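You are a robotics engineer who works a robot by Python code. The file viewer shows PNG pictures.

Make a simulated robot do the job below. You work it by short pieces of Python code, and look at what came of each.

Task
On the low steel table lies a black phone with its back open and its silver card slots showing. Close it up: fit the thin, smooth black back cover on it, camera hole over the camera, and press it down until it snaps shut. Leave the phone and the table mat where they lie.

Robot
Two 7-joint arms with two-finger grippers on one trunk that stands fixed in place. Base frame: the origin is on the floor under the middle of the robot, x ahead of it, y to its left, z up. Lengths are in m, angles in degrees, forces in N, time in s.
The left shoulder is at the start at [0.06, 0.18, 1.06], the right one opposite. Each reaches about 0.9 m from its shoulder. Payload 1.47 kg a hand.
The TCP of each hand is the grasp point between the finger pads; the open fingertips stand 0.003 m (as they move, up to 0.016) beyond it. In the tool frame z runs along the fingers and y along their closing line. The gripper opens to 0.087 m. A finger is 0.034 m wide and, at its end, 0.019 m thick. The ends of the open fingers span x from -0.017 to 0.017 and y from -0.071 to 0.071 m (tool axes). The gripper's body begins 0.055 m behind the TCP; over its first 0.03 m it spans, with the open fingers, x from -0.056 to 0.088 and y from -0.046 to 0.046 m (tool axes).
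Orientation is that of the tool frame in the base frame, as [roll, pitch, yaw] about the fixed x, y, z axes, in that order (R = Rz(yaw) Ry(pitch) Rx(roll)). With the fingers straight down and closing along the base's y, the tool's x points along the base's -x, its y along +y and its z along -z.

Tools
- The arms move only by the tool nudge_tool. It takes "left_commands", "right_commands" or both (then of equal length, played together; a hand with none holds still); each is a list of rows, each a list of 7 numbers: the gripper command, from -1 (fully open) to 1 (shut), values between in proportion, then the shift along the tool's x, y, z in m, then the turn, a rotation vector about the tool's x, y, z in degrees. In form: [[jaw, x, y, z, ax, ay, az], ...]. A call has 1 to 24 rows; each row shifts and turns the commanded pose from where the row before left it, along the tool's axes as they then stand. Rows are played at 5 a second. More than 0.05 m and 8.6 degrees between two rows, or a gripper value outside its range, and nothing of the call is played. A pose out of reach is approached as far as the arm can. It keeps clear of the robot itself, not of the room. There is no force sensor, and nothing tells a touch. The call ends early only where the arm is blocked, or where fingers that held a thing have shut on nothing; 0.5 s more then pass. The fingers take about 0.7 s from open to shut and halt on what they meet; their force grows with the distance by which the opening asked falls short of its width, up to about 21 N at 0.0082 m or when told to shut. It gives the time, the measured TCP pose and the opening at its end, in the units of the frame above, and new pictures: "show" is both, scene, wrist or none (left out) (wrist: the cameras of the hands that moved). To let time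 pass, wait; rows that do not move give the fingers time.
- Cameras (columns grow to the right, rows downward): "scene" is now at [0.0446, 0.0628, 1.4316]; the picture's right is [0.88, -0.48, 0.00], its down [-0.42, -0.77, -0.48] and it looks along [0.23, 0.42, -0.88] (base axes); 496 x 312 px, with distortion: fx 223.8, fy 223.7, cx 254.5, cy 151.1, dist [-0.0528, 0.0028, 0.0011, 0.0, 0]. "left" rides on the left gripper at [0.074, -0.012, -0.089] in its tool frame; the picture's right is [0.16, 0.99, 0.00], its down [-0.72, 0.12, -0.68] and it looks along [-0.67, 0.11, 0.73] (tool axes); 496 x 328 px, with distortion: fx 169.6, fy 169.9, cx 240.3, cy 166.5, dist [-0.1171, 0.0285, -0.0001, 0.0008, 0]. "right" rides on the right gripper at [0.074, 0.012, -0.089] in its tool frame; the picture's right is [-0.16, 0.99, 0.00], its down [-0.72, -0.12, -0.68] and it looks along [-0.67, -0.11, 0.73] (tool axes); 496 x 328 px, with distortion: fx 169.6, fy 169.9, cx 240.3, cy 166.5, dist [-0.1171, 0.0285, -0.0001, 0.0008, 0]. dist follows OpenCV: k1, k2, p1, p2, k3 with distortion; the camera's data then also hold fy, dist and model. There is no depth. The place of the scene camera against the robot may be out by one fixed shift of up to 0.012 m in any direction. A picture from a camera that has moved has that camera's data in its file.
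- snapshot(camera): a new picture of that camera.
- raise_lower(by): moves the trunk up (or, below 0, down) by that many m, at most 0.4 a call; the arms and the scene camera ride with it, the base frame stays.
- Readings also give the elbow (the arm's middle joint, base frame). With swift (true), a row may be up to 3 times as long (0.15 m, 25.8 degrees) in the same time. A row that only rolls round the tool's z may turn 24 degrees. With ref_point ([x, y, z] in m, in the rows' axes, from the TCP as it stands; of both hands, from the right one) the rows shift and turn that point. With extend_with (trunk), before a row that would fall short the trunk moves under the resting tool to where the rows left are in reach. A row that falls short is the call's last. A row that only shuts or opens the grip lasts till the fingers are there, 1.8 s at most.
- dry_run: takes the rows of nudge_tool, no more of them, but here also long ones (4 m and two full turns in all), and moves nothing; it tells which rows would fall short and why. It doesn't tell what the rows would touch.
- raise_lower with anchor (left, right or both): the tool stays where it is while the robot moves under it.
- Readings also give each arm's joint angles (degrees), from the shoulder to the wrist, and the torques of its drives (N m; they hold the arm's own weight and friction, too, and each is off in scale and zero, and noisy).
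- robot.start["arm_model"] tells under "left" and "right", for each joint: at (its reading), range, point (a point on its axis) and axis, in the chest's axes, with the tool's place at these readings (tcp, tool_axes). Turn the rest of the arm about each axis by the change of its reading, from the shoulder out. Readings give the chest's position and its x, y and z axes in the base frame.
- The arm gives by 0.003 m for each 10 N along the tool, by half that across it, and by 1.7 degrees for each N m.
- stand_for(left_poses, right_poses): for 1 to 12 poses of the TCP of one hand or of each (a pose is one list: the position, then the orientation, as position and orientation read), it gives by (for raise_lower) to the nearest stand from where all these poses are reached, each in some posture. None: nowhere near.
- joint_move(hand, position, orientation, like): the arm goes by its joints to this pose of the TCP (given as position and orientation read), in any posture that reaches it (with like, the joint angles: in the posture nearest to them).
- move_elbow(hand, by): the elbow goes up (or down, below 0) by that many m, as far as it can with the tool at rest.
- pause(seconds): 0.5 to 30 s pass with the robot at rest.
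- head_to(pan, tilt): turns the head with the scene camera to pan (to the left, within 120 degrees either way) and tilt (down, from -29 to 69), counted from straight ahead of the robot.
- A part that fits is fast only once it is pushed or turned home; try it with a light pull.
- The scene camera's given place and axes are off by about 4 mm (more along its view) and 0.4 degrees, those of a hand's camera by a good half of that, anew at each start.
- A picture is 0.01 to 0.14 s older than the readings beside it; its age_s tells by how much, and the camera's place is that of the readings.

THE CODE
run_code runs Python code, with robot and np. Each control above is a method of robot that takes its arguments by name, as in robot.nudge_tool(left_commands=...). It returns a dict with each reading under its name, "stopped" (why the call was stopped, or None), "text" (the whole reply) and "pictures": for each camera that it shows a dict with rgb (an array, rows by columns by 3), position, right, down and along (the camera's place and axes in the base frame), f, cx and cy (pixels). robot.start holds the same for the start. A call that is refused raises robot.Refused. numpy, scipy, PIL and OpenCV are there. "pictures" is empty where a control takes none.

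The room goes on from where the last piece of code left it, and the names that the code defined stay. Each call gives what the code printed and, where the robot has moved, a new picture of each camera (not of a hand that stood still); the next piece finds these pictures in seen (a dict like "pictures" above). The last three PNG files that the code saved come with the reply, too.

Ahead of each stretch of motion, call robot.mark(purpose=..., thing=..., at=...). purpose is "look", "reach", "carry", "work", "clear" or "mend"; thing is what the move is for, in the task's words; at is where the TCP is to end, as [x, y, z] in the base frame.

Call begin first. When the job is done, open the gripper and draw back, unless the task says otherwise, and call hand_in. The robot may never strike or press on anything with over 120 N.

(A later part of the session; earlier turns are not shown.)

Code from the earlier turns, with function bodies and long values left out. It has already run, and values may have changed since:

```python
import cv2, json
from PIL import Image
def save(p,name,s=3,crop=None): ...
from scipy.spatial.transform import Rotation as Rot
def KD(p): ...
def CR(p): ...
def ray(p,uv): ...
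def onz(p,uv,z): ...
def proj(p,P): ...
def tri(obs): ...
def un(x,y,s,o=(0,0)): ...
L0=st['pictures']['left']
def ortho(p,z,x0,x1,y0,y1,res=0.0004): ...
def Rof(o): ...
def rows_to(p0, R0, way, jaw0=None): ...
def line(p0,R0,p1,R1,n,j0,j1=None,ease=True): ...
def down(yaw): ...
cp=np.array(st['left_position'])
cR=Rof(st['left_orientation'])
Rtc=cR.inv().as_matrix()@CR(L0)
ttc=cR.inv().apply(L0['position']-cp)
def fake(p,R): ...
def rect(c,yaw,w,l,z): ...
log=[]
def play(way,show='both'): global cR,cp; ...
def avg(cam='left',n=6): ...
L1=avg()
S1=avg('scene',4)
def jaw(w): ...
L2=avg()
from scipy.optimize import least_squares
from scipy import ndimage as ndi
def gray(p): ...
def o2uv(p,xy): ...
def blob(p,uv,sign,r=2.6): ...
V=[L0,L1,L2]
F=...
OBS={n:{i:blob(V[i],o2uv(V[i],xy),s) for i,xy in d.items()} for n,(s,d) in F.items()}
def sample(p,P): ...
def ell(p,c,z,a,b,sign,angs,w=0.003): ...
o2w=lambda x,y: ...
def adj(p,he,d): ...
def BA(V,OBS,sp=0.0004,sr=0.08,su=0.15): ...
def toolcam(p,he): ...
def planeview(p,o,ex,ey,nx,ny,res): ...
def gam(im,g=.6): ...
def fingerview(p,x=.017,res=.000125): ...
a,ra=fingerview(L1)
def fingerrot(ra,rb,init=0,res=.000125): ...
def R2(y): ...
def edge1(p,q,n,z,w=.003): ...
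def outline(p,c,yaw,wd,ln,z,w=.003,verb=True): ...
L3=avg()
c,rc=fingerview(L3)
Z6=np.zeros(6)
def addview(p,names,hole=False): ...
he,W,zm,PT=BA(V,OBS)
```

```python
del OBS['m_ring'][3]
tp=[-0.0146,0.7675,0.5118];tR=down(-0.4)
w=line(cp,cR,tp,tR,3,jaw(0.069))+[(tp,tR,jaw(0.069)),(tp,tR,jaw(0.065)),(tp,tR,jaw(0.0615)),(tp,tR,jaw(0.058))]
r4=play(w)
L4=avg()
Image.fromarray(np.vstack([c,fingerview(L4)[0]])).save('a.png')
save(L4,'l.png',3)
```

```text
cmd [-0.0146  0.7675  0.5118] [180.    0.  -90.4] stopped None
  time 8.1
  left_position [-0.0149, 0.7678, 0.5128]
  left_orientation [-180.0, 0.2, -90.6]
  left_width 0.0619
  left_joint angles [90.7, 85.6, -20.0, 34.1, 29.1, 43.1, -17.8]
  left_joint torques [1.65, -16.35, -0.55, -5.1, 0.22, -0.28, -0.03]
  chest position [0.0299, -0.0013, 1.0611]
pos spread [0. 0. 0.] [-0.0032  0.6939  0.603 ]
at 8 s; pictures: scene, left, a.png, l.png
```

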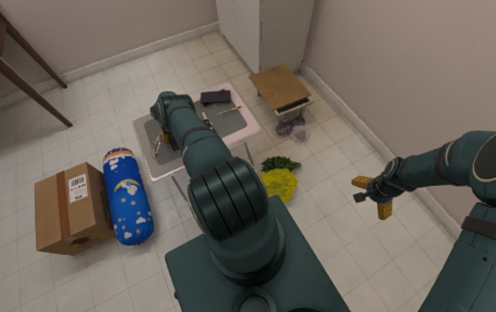

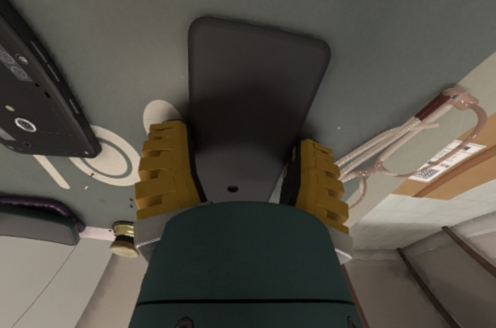

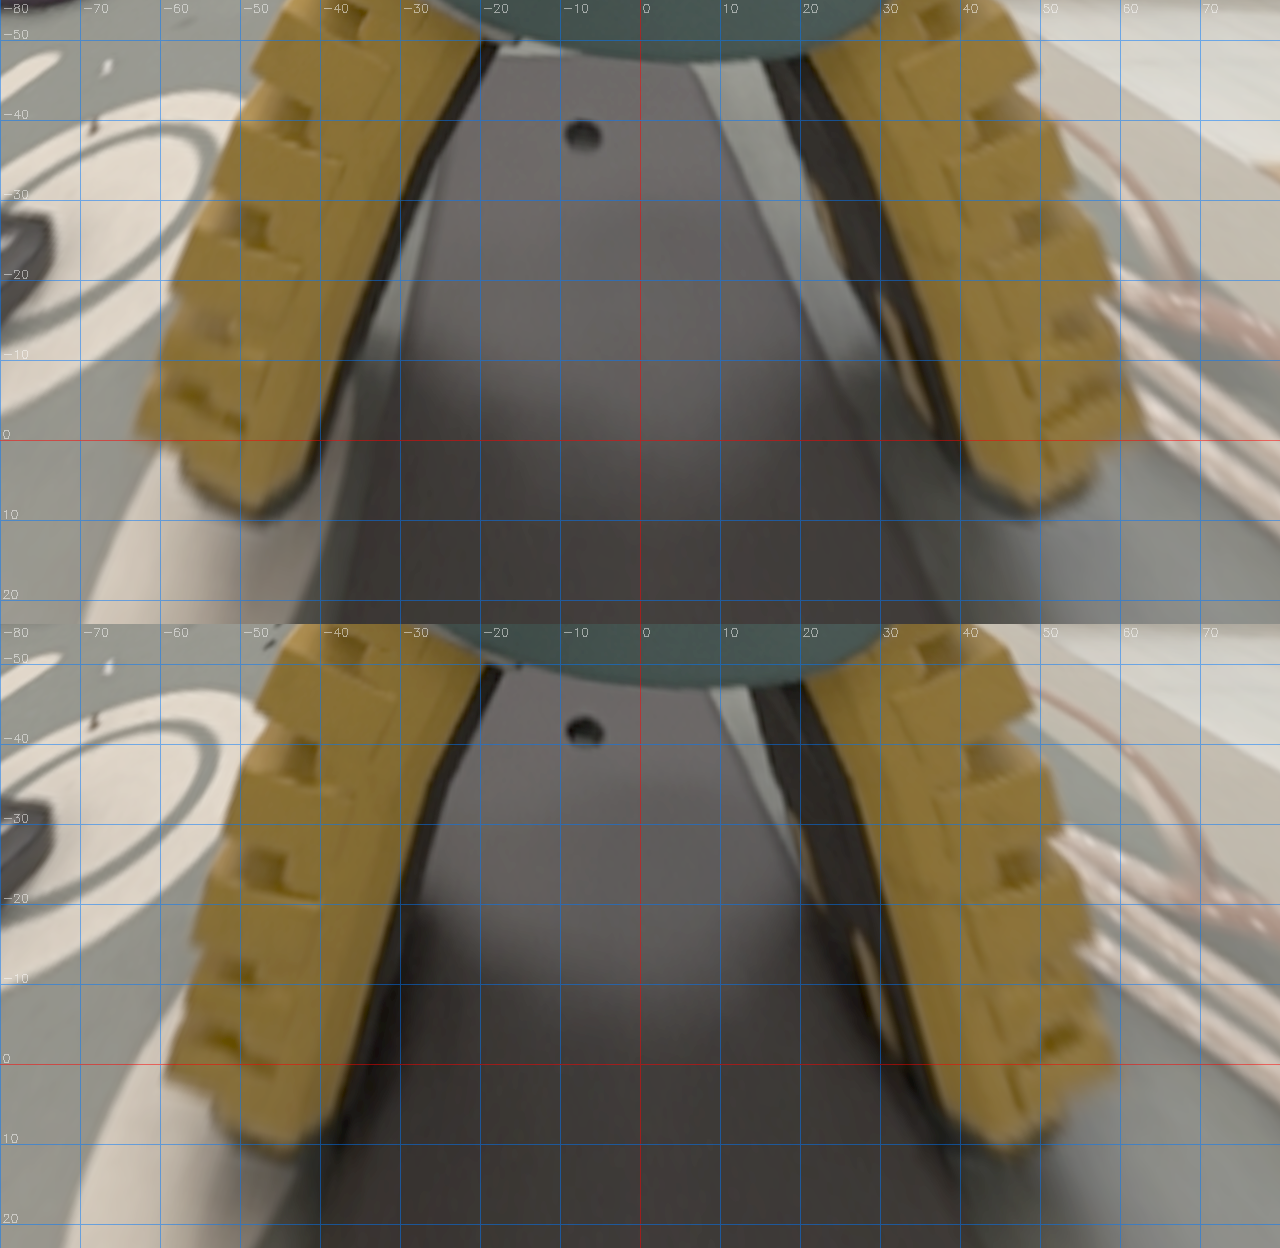

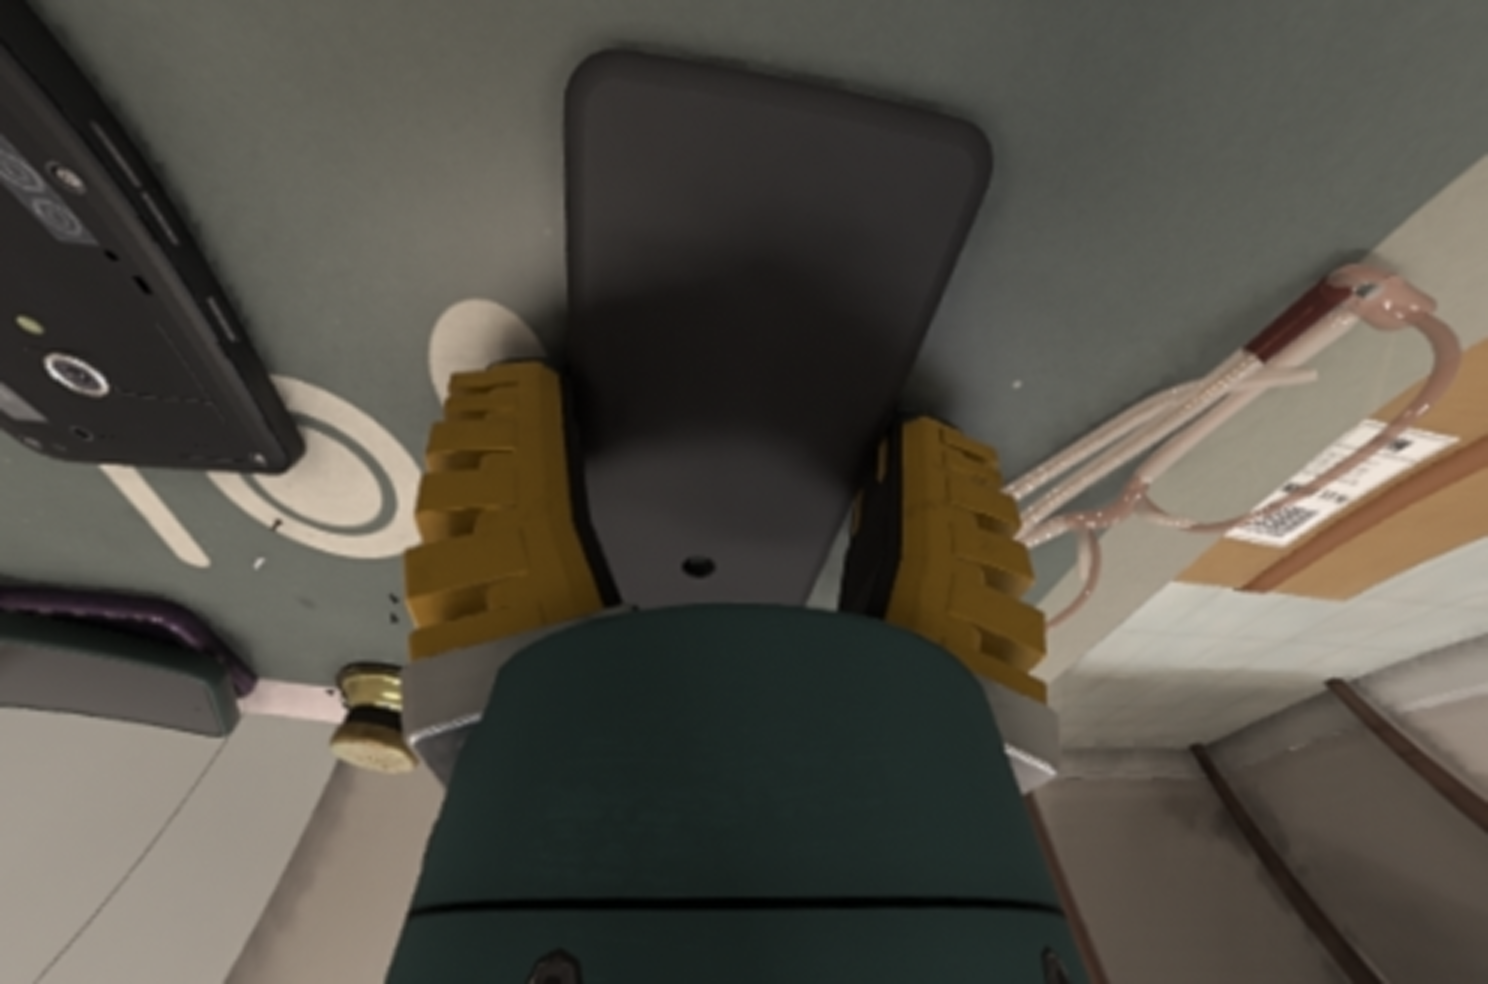

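```python
G=jaw(0.054)
robot.mark(purpose='carry',thing='back cover',at=[0.137,0.719,0.519])
p0=cp.copy()
w=[(p0,cR,G),(p0,cR,G),(p0+[0,0,.002],cR,G),(p0+[0,0,.007],cR,G),(p0+[.002,-.001,.015],cR,G),(p0+[.008,-.003,.022],down(-0.2),G),(p0+[.016,-.006,.026],down(0),G)]
r5=play(w)
L5=avg()
Image.fromarray(np.vstack([fingerview(L4)[0],fingerview(L5)[0]])).save('a.png')
save(L5,'l.png',3)
```

```text
cmd [0.0014 0.7615 0.5378] [180.   0. -90.] stopped None
  time 10.0
  left_position [0.003, 0.7604, 0.5369]
  left_orientation [-179.8, 0.2, -90.1]
  left_width 0.0553
  left_joint angles [87.9, 77.9, -18.6, 47.5, 29.9, 37.8, -19.8]
  left_joint torques [1.63, -17.75, -1.01, -5.41, 0.09, 0.25, 0.04]
  chest position [0.0307, -0.0001, 1.0607]
pos spread [0. 0. 0.] [0.0133 0.6885 0.6252]
at 10 s; pictures: scene, left, a.png, l.png
```

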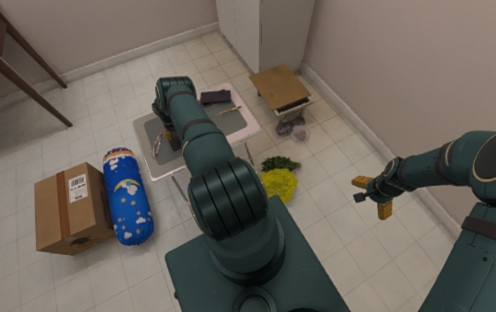

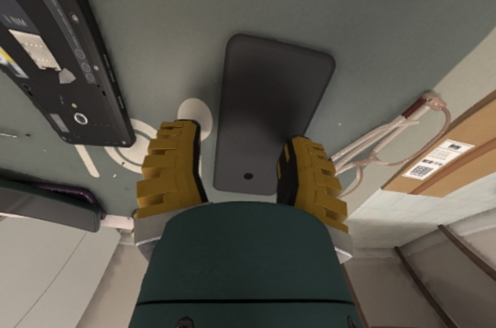

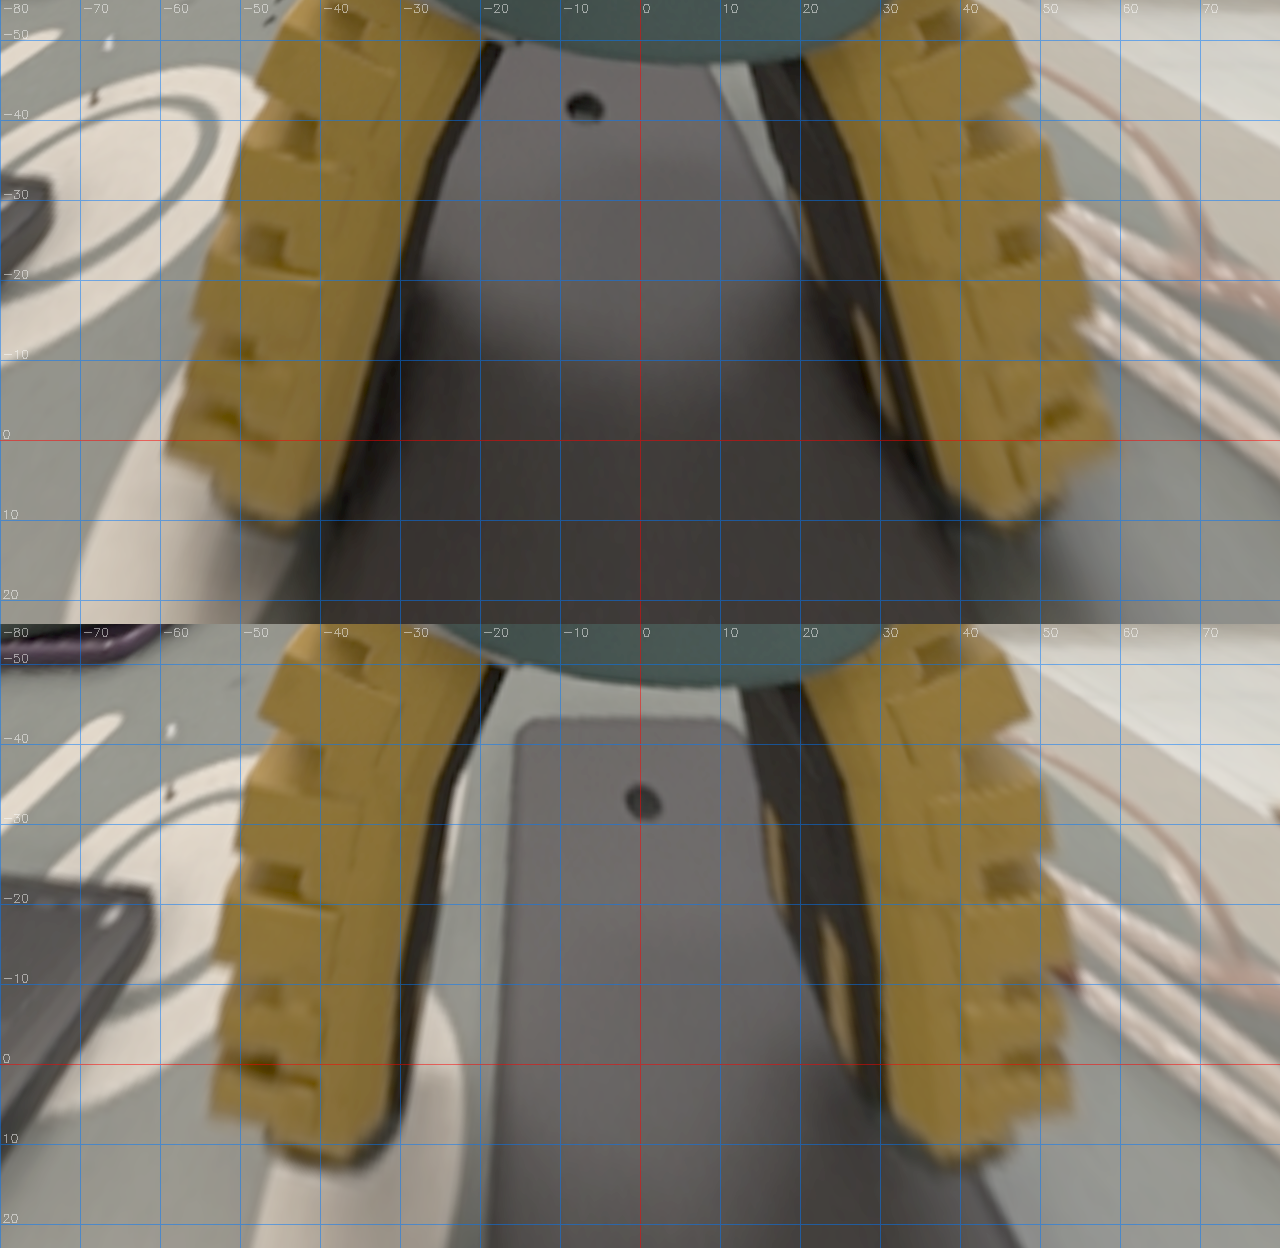

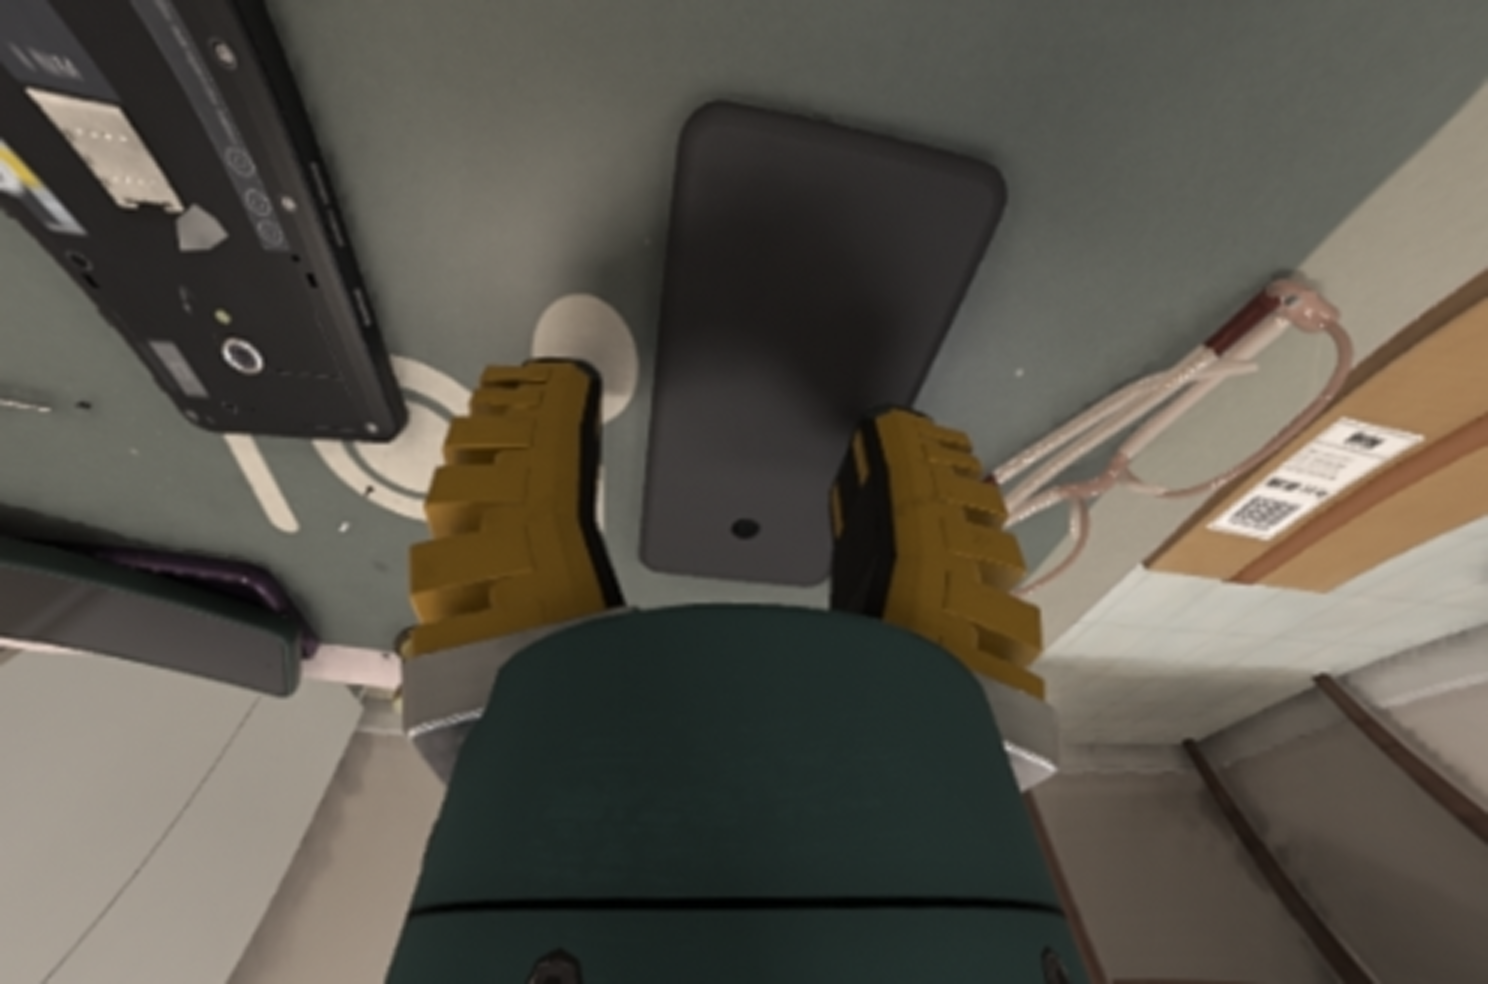

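```python
def addman(p,d,hole=True,s=3):
    V.append(p);i=len(V)-1;q=adj(p,he,Z6)
    for n,xy in d.items():
        OBS.setdefault(n,{})[i]=blob(p,un(*xy,s),F[n][0],4 if n in('p_flash','p_s1','p_s2') else 2.8)
    if hole:
        e=ell(q,PT['c_hole'][:2],.5025,.005,.005,-1,np.radians(np.arange(0,360,15)),.003);e=ell(q,e[:2],.5025,.005,.005,-1,np.radians(np.arange(0,360,15)),.002);print(e);OBS['c_hole'][i]=proj(q,[e[0],e[1],.5025])[0]
OBS['m_ring'][3]=blob(L3,un(289,505,3),-1)
F['m_l']=(1,{});OBS['m_l']={2:blob(L2,un(325,518,3),1),3:blob(L3,un(268,543,3),1)}
addman(L4,{'m_ring':(277,525),'m_l':(259,562),'m_w':(1017,384),'m_a':(394,618),'m_b':(394,598),'m_c':(307,602),'p_flash':(29,324),'p_tl':(259,459),'p_k':(143,284),'p_s1':(68,178)})
addman(L5,{'m_ring':(369,490),'m_l':(344,526),'m_w':(1019,372),'m_pen':(83,404),'m_c':(380,566),'p_flash':(222,316),'p_tl':(371,428),'p_k':(311,279),'p_s1':(289,203),'p_tr':(191,415)},hole=False)
he,W,zm,PT=BA(V,OBS,sp=.0006,sr=.1,su=.2)
for z in (.500,.502):
  for p in W[2:]: outline(p,[-0.0142,0.769],-0.37,.074,.150,z)
for p in W: 
    Rt=CR(p)@(Rtc@Rot.from_rotvec(he[3:]).as_matrix()).T;print((p['position']-Rt@(ttc+he[:3])).round(4),Rot.from_matrix(Rt).as_euler('xyz',degrees=True).round(2))
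def stretch(p,lo=15,hi=110): return np.clip((p['f32']-lo)/(hi-lo)*255,0,255).astype(np.uint8)
save(stretch(L4,5,90),'a.png',7,(160,5,345,200))
save(stretch(L5,5,120),'b.png',9,(165,110,320,215))
```

```text
[-0.01251072  0.81610505  0.00501765  0.00495681]
he mm [ 0.09 -0.41 -0.02] +- [0.74 0.76 1.6 ] deg [-0.21 -0.06 -0.04] zm 0.5005 0.0019
[[-0.03 -0.03 -0.25]
 [ 0.03  0.77  0.43]
 [ 0.24  0.13  0.44]
 [ 0.71 -0.36 -0.68]
 [-0.63  0.39 -0.8 ]
 [-0.3  -1.01  0.84]] [[-0.04 -0.   -0.05]
 [ 0.13 -0.03  0.1 ]
 [ 0.07  0.1  -0.01]
 [-0.02  0.04  0.02]
 [-0.12 -0.    0.01]
 [-0.   -0.08 -0.06]]
m_ring [0.1192 0.8183 0.5005] [[-0.11, 0.03], [0.07, 0.13], [0.14, 0.25], [-0.46, -0.05], [0.25, -0.73], [-0.04, 0.22]]
m_pen [0.2059 0.7948 0.5005] [[-0.16, 0.16], [0.21, -0.0], [0.22, 0.07], [-0.26, -0.01]]
m_a [0.0959 0.8662 0.5005] [[-0.06, 0.06], [-0.07, 0.01], [0.1, -0.02]]
m_b [0.0918 0.8532 0.5005] [[0.04, -0.02], [0.05, 0.04], [-0.06, -0.03]]
m_c [0.1291 0.8632 0.5005] [[0.09, -0.22], [-0.31, -0.23], [-0.09, -0.08], [0.7, 0.62], [-0.21, -0.09]]
m_w [-0.0797  0.7414  0.5005] [[-0.12, -0.03], [0.02, 0.11], [0.19, -0.27], [-0.16, 0.24], [0.04, -0.07]]
t_dot [0.0306 0.6452 0.4998] [[0.01, -0.01], [-0.01, -0.0]]
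p_flash [0.1339 0.7519 0.5093] [[0.09, -0.13], [-0.06, 0.0], [-0.25, -0.14], [0.56, 0.27], [-0.24, -0.05], [0.02, -0.1]]
p_s1 [0.1053 0.7228 0.5088] [[-0.04, -0.06], [0.23, -0.04], [-0.03, 0.08], [0.12, 0.38], [-0.02, -0.17], [-0.3, -0.21]]
p_s2 [0.1065 0.6985 0.5083] [[0.18, 0.07], [-0.03, -0.08], [0.02, -0.02]]
p_tl [0.1038 0.784  0.5082] [[0.28, 0.14], [0.06, 0.11], [0.01, 0.14], [-0.09, -0.3], [0.03, 0.02], [0.03, -0.06]]
p_tr [0.1623 0.7871 0.5076] [[-0.24, 0.07], [-0.11, 0.09], [0.19, -0.06], [-0.25, 0.19], [0.31, -0.12]]
p_bl [0.1107 0.6502 0.5088] [[0.0, -0.01], [-0.0, -0.0]]
p_bm [0.1307 0.6513 0.5099] [[0.02, -0.1], [-0.05, 0.01]]
p_br [0.1681 0.6535 0.5074] [[0.0, -0.1], [-0.04, 0.02]]
p_s3 [0.1697 0.6809 0.5052] [[-0.0, 0.08], [0.04, -0.01]]
p_k [0.1063 0.7401 0.5083] [[-0.21, -0.09], [-0.01, -0.42], [-0.4, -0.35], [0.13, 0.22], [0.48, 1.13]]
m_spoon [0.0412 0.7594 0.5005] [[-0.05, 0.0], [0.13, -0.0], [-0.07, 0.04]]
c_hole [-0.0136  0.8132  0.5035] [[-0.09, -0.01], [-0.03, 0.04], [0.05, -0.05], [0.01, 0.36], [-0.01, -0.2]]
m_l [0.1369 0.8409 0.5005] [[-0.15, 0.25], [0.07, -0.74], [-0.03, 0.09], [0.1, 0.08]]
L -38.65 (-0.34°,n63,e0.07)  R 36.89 (-0.42°,n63,e0.07)  N -74.55 (-0.29°,n25,e0.06)  F 77.59 (-0.26°,n25,e0.06) | mid -0.88 size 75.53 mid 1.52 size 152.14 
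L -39.05 (-0.32°,n63,e0.08)  R 36.95 (-0.31°,n55,e0.11)  N -74.67 (0.42°,n25,e0.59)  F 75.88 (6.43°,n25,e0.83) | mid -1.05 size 76.00 mid 0.61 size 150.55 
L -39.01 (-0.49°,n58,e0.08)  R 38.09 (-1.61°,n24,e0.21)  N -75.30 (0.55°,n25,e0.51)  F 75.51 (-0.39°,n9,e1.47) | mid -0.46 size 77.10 mid 0.10 size 150.81 
L -39.00 (-1.20°,n41,e0.11)  R 36.23 (-0.76°,n63,e0.08)  N -74.82 (-0.53°,n25,e0.06)  F 77.40 (-0.11°,n25,e0.05) | mid -1.38 size 75.23 mid 1.29 size 152.22 
L -37.89 (-0.34°,n63,e0.05)  R 36.55 (-0.42°,n63,e0.07)  N -74.74 (-0.27°,n25,e0.06)  F 75.88 (-0.34°,n25,e0.16) | mid -0.67 size 74.44 mid 0.57 size 150.62 
L -38.11 (-0.32°,n63,e0.07)  R 36.51 (-0.32°,n53,e0.10)  N -74.62 (0.41°,n25,e0.60)  F 76.27 (-0.06°,n20,e0.29) | mid -0.80 size 74.63 mid 0.82 size 150.89 
L -38.04 (-0.50°,n55,e0.07)  R 37.99 (-2.04°,n23,e0.29)  N -75.09 (0.98°,n25,e0.53) | mid -0.02 size 76.03 
L -38.09 (-1.10°,n43,e0.07)  R 36.12 (-0.75°,n63,e0.07)  N -74.93 (-0.53°,n25,e0.04)  F 75.41 (0.11°,n25,e0.09) | mid -0.98 size 74.20 mid 0.24 size 150.34 
[0.0691 0.5815 0.7216] [-179.96    0.    179.95]
[0.0196 0.72   0.6448] [-1.7992e+02  9.0000e-02 -8.9830e+01]
[-0.0129  0.7557  0.5477] [179.93  -0.46 -90.11]
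[-0.0144  0.7684  0.5215] [179.86  -0.26 -90.01]
[-0.0142  0.7689  0.513 ] [-1.7996e+02 -1.0000e-01 -9.0640e+01]
[0.0022 0.7623 0.537 ] [-1.7987e+02  8.0000e-02 -9.0200e+01]
at 10 s; pictures: a.png, b.png
```

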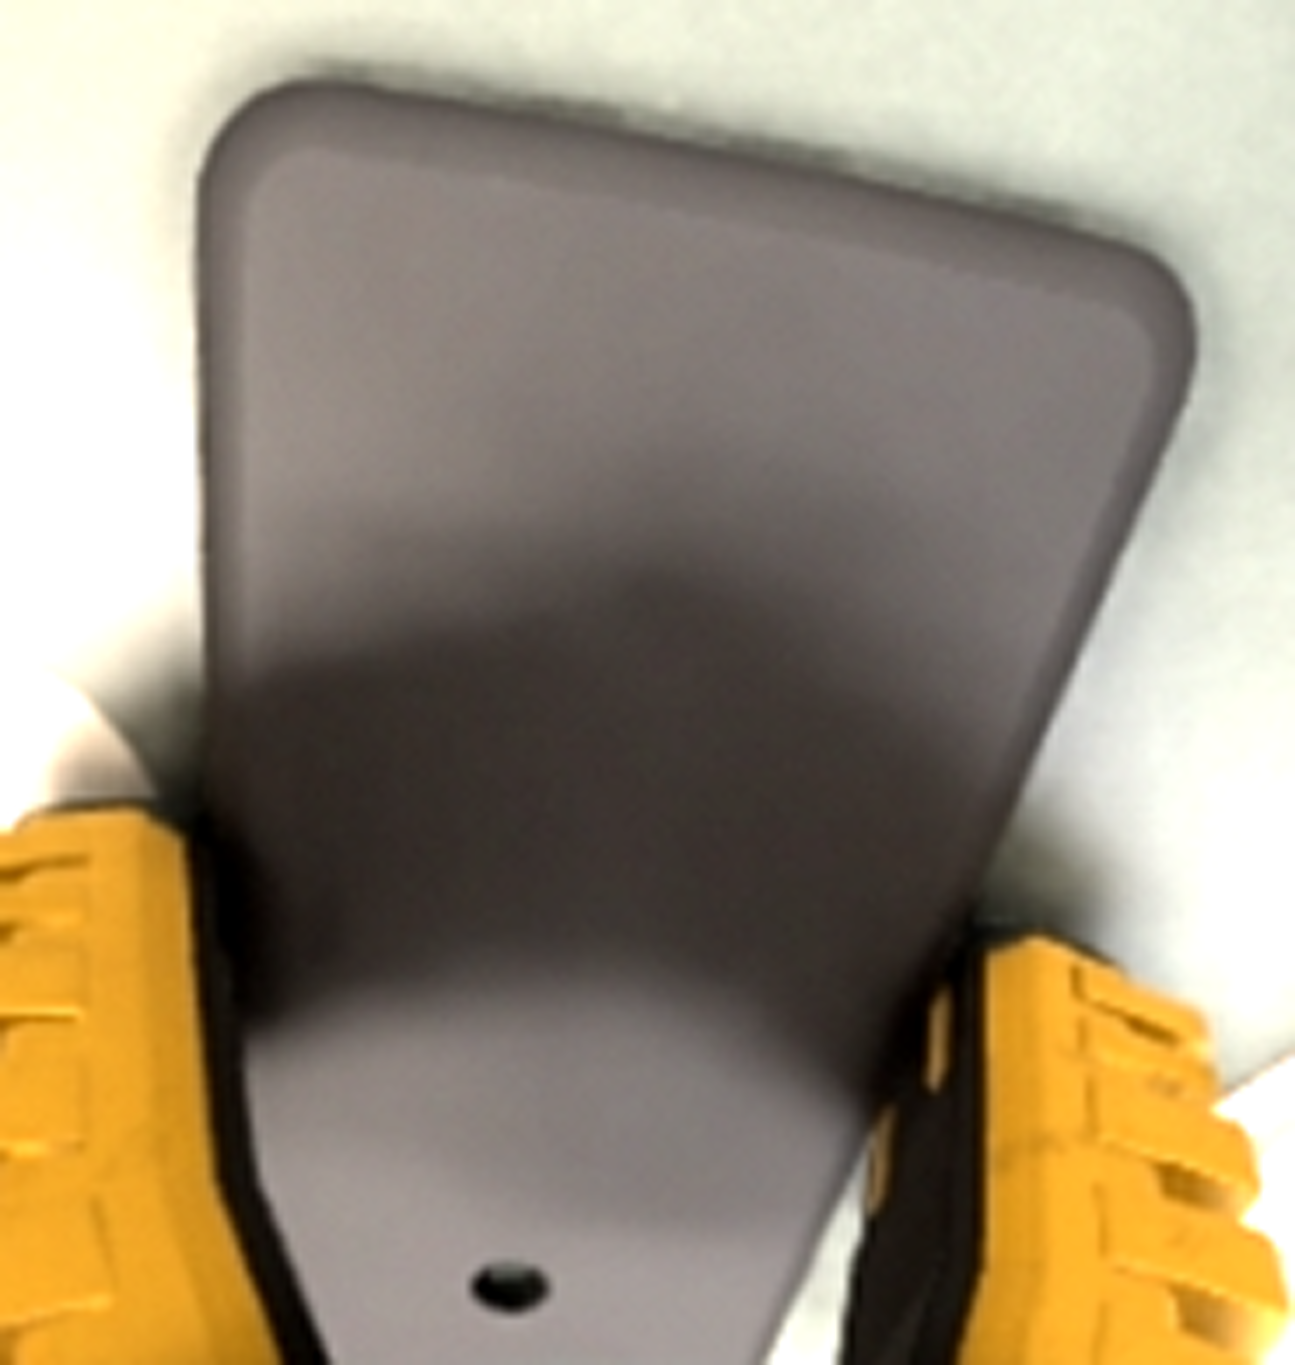

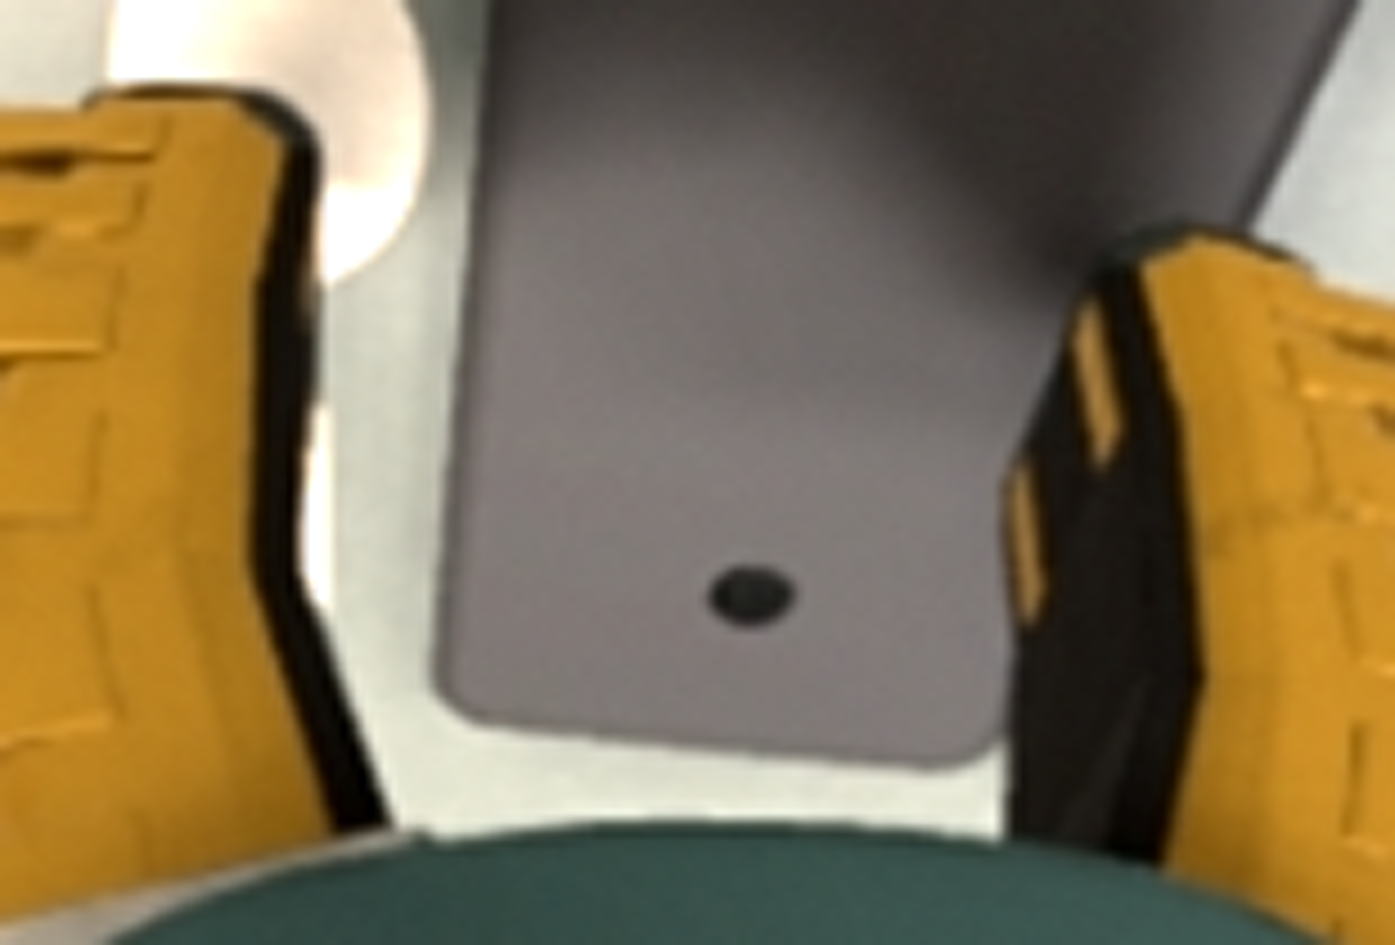

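```python
ims=[ortho(p,0.4995,-0.26,0.42,0.55,0.70,0.0005) for p in (W[0],W[1],S1)]
Image.fromarray(np.vstack(ims)).save('o.png')
save(L0,'a.png',6,(205,0,325,205))
save(L1,'b.png',8,(330,0,480,150))
print(log[-1][2]['right_position'])
```

```text
[0.4599, 0.0682, 0.7413]
at 10 s; pictures: o.png, a.png, b.png
```

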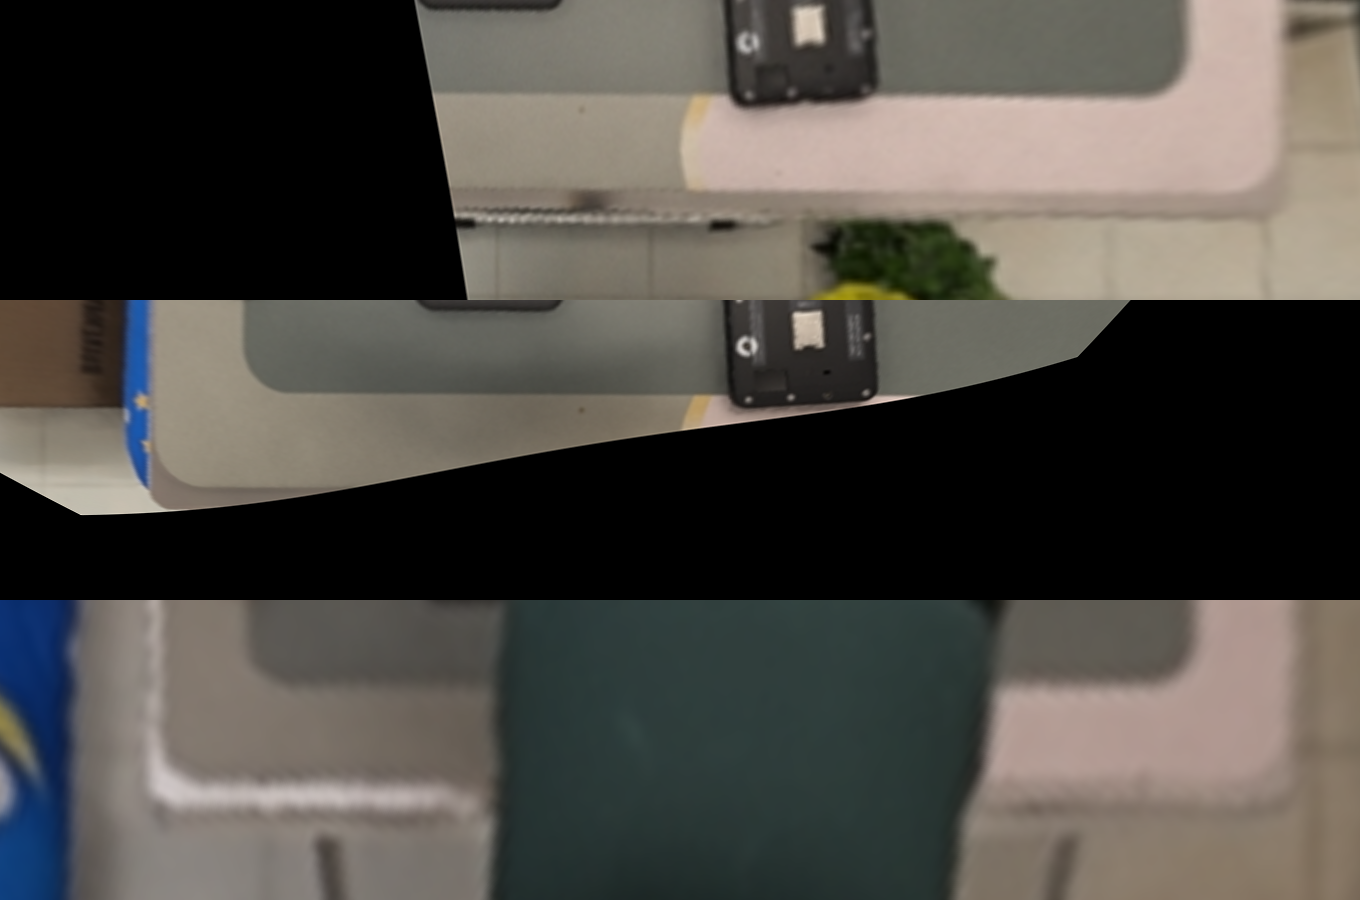

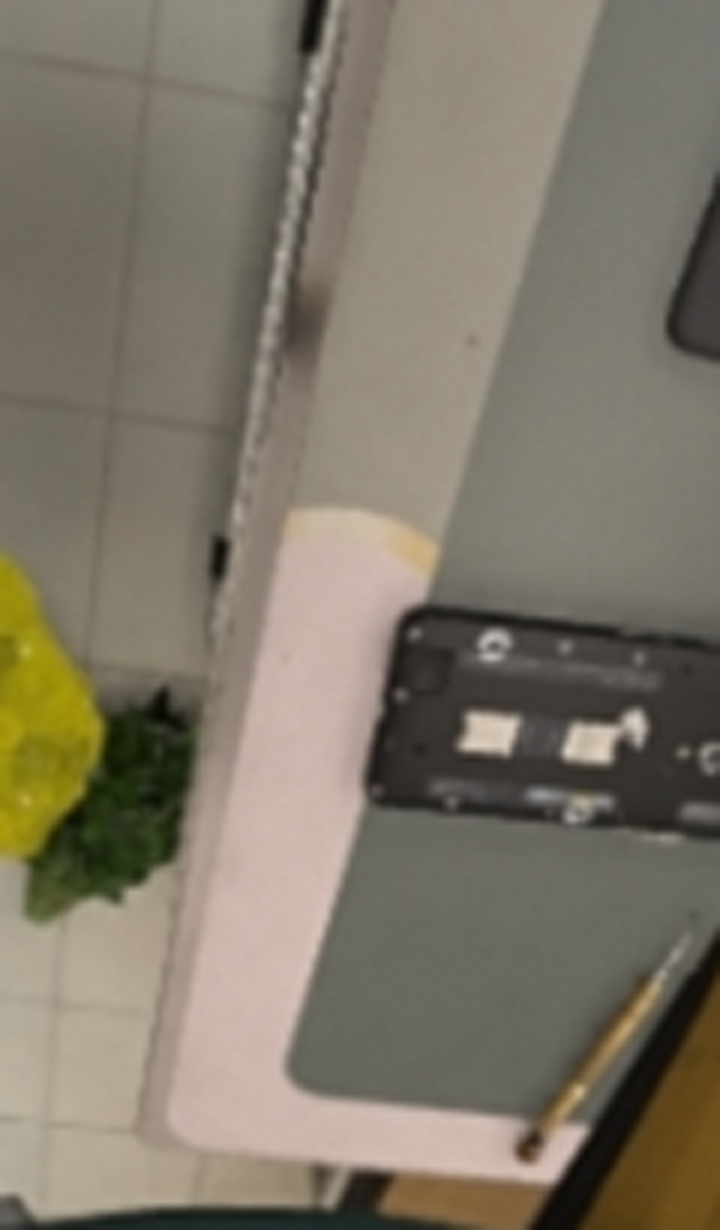

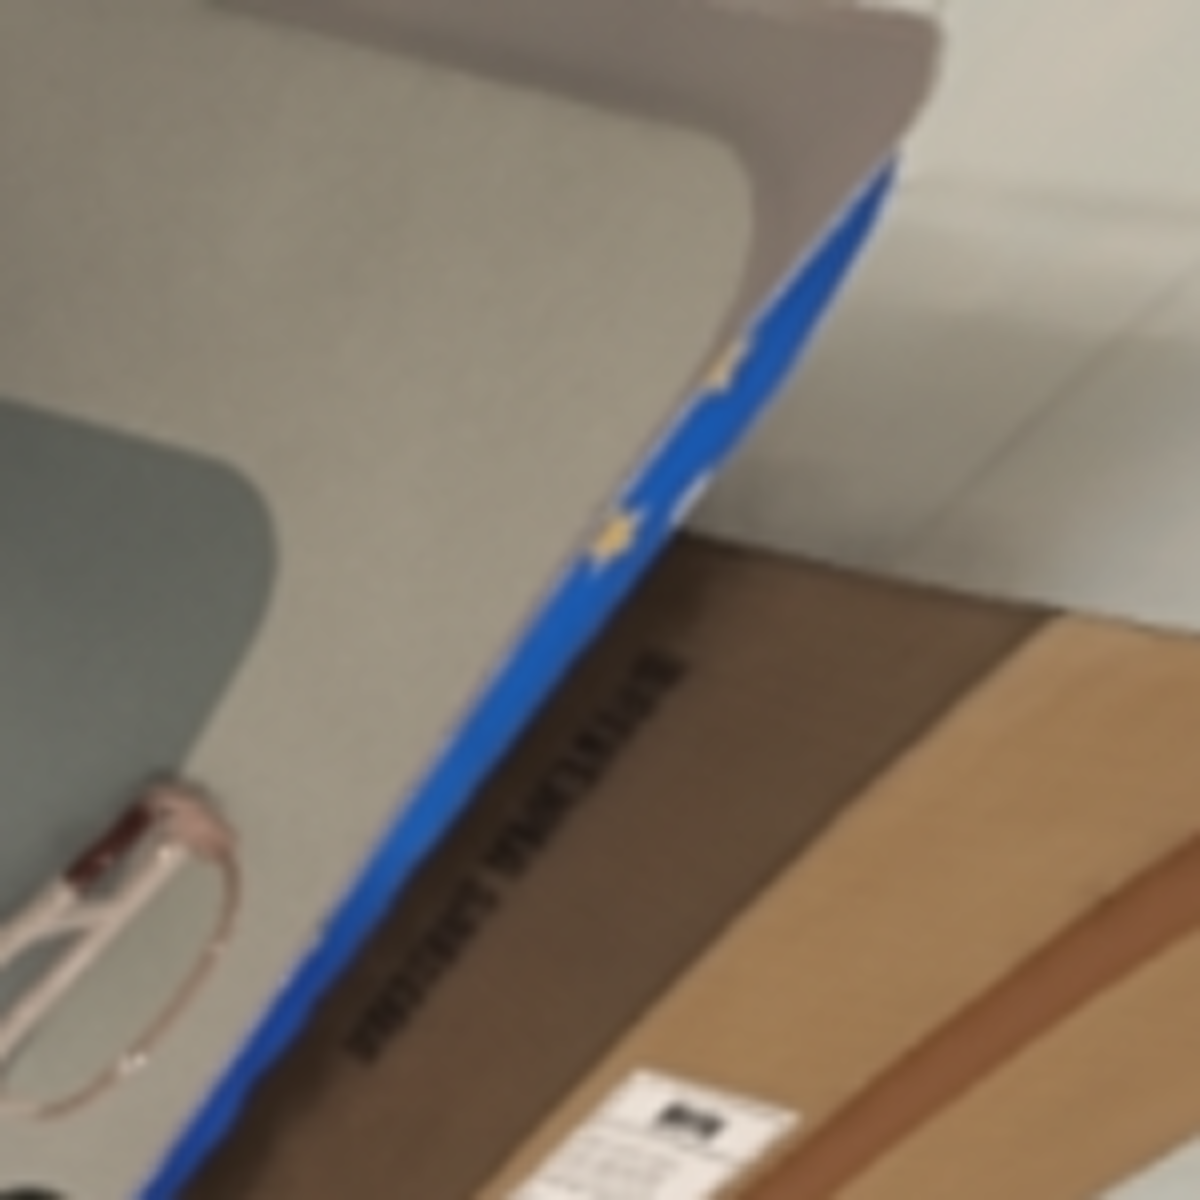

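```python
robot.mark(purpose='mend',thing='back cover',at=[-0.012,0.616,0.5137])
tp=np.array([-0.0152,0.768,0.5138]);tR=down(-0.4)
w=[(np.array([-0.005,0.764,0.533]),down(-.2),jaw(.066)),(np.array([-0.012,0.767,0.525]),tR,jaw(.067)),(np.array([-0.0152,0.768,0.518]),tR,jaw(.067)),(tp,tR,jaw(.067)),(tp,tR,jaw(.056))]
w+=line(tp,tR,[-0.014,0.69,0.5137],down(-0.2),8,jaw(.056))
r6=play(w)
L6=avg()
save(L6,'l.png',3)
Image.fromarray(ortho(adj(L6,he,Z6),0.502,-0.13,0.2,0.56,0.84,0.0003)).save('o.png')
```

```text
cmd [-0.014   0.69    0.5137] [180.    0.  -90.2] stopped None
  time 13.7
  left_position [-0.014, 0.6941, 0.5181]
  left_orientation [179.8, 0.5, -90.2]
  left_width 0.059
  left_joint angles [89.7, 72.9, -13.4, 67.0, 34.9, 23.3, -31.8]
  left_joint torques [1.52, -11.27, -0.6, -0.54, -0.17, 1.13, 0.04]
  chest position [0.0307, -0.0005, 1.0608]
pos spread [0. 0. 0.] [-0.0032  0.6202  0.6052]
at 14 s; pictures: scene, left, l.png, o.png
```

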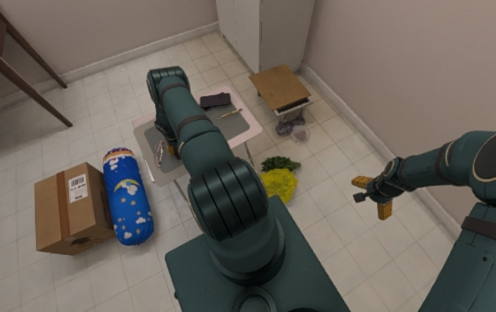

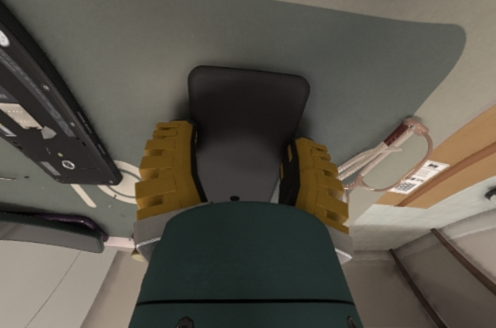

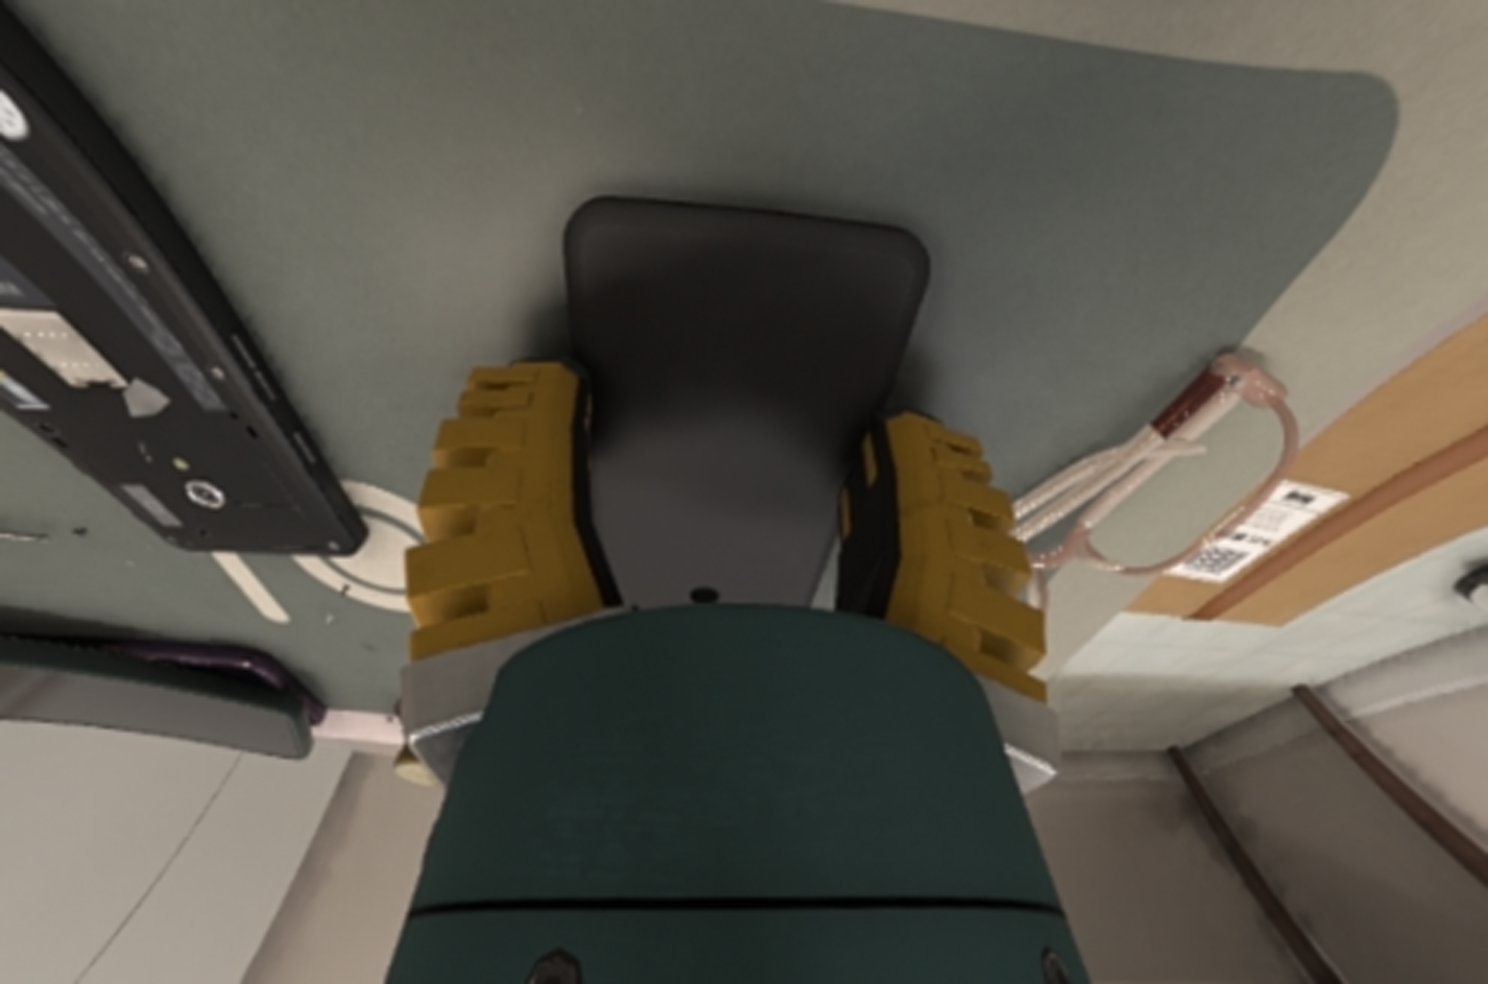

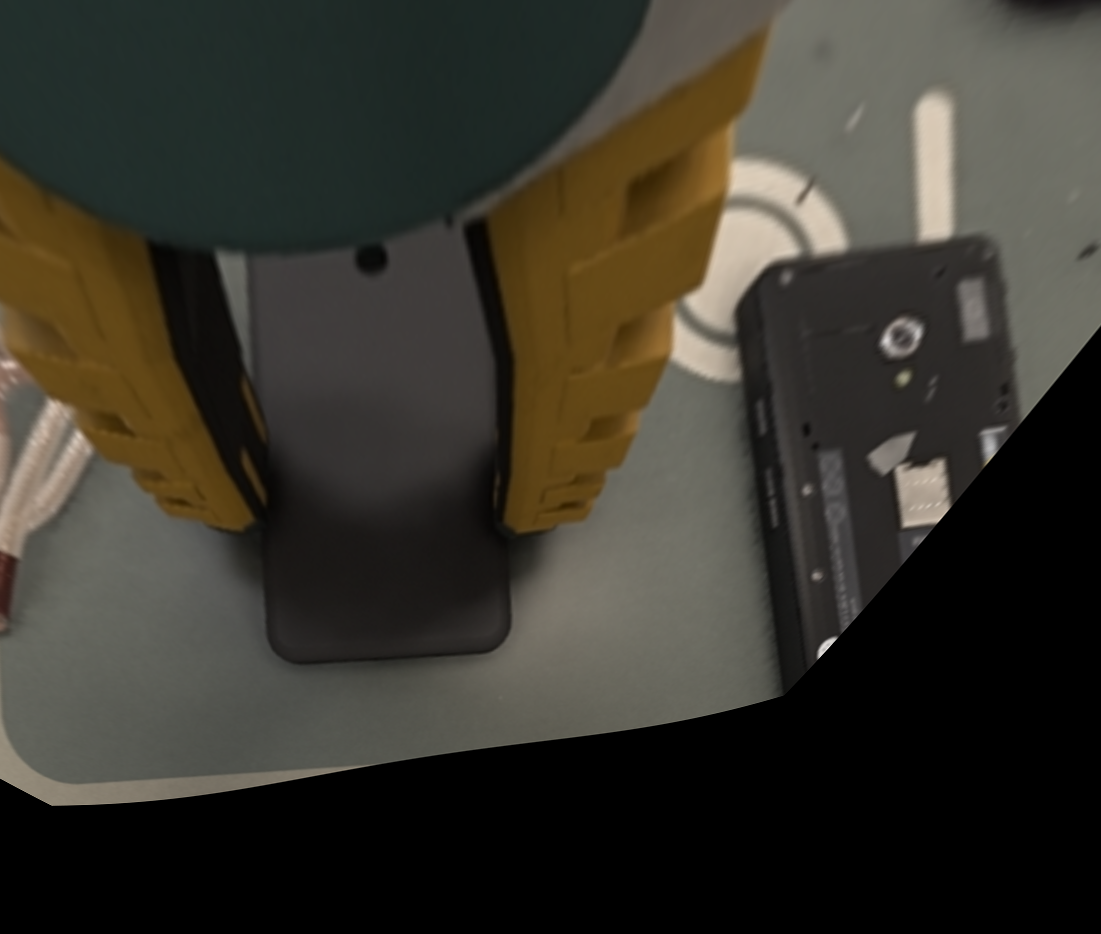

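```python
S6=avg('scene',4)
PT0=dict(PT)
def matfit(p,d,s=3,zz=0.5005):
    q=adj(p,he,Z6);A=[];B=[]
    for n,xy in d.items():
        uv=blob(p,un(*xy,s),F[n][0],3);A.append(PT0[n]);B.append(uv)
    A=np.array(A);B=np.array(B);c0=np.array([0.1,0.8])
    def T(x,P): P=np.atleast_2d(P);return np.c_[(P[:,:2]-c0)@R2(x[2]).T+c0+x[:2],P[:,2]+x[3]]
    r=least_squares(lambda x:np.r_[(proj(q,T(x,A))-B).ravel()/.3,x[3]/.001],[0,0,0,0],x_scale=[1e-3,1e-3,.1,1e-3],loss='soft_l1')
    print('mat centre shift mm',(r.x[:2]*1e3).round(1),'turn',r.x[2].round(2),'dz',(r.x[3]*1e3).round(1),'res',(r.fun[:-1]*.3).round(1))
    return r.x,lambda P:T(r.x,P)
x6,T6=matfit(L6,{'m_ring':(345,590),'m_l':(330,617),'m_pen':(79,531),'p_flash':(180,463),'p_tl':(334,545),'p_k':(252,432),'p_s1':(218,373),'p_s2':(138,262)})
print(T6([[-0.0152,0.769,.5],[.136,.72,.5],[-.11,.654,.5],[.33,.8,.5]]))
outline(adj(L6,he,Z6),[-0.0168,0.717],3,.074,.150,.502)
Image.fromarray(np.hstack([cv2.resize(p['rgb'][70:195,120:280],None,fx=4,fy=4,interpolation=cv2.INTER_CUBIC) for p in (S1,S6)])).save('a.png')
Image.fromarray(np.vstack([ortho(p,0.4995,-0.26,0.45,0.53,1.08,0.0009) for p in (S1,S6)])).save('o.png')
Image.fromarray(fingerview(L6)[0]).save('b.png')
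```

```text
pos spread [0. 0. 0.] [0.0446 0.0623 1.4318]
mat centre shift mm [ -4.6 -34.1] turn 4.15 dz -1.3 res [ 0.5 -0.7  0.3  0.  -0.3 -0.2 -0.4 -0.3  0.3 -0.1  0.5  0.3 -0.4  0.3
 -0.1  0.1]
[[-0.01723236  0.72662409  0.49869194]
 [ 0.13711935  0.68870324  0.49869194]
 [-0.10345467  0.60506031  0.49869194]
 [ 0.324816    0.78254336  0.49869194]]
L -37.18 (3.18°,n37,e0.07)  R 36.27 (3.77°,n15,e0.16)  N -74.85 (3.47°,n25,e0.03) | mid -0.46 size 73.45
at 14 s; pictures: a.png, o.png, b.png
```

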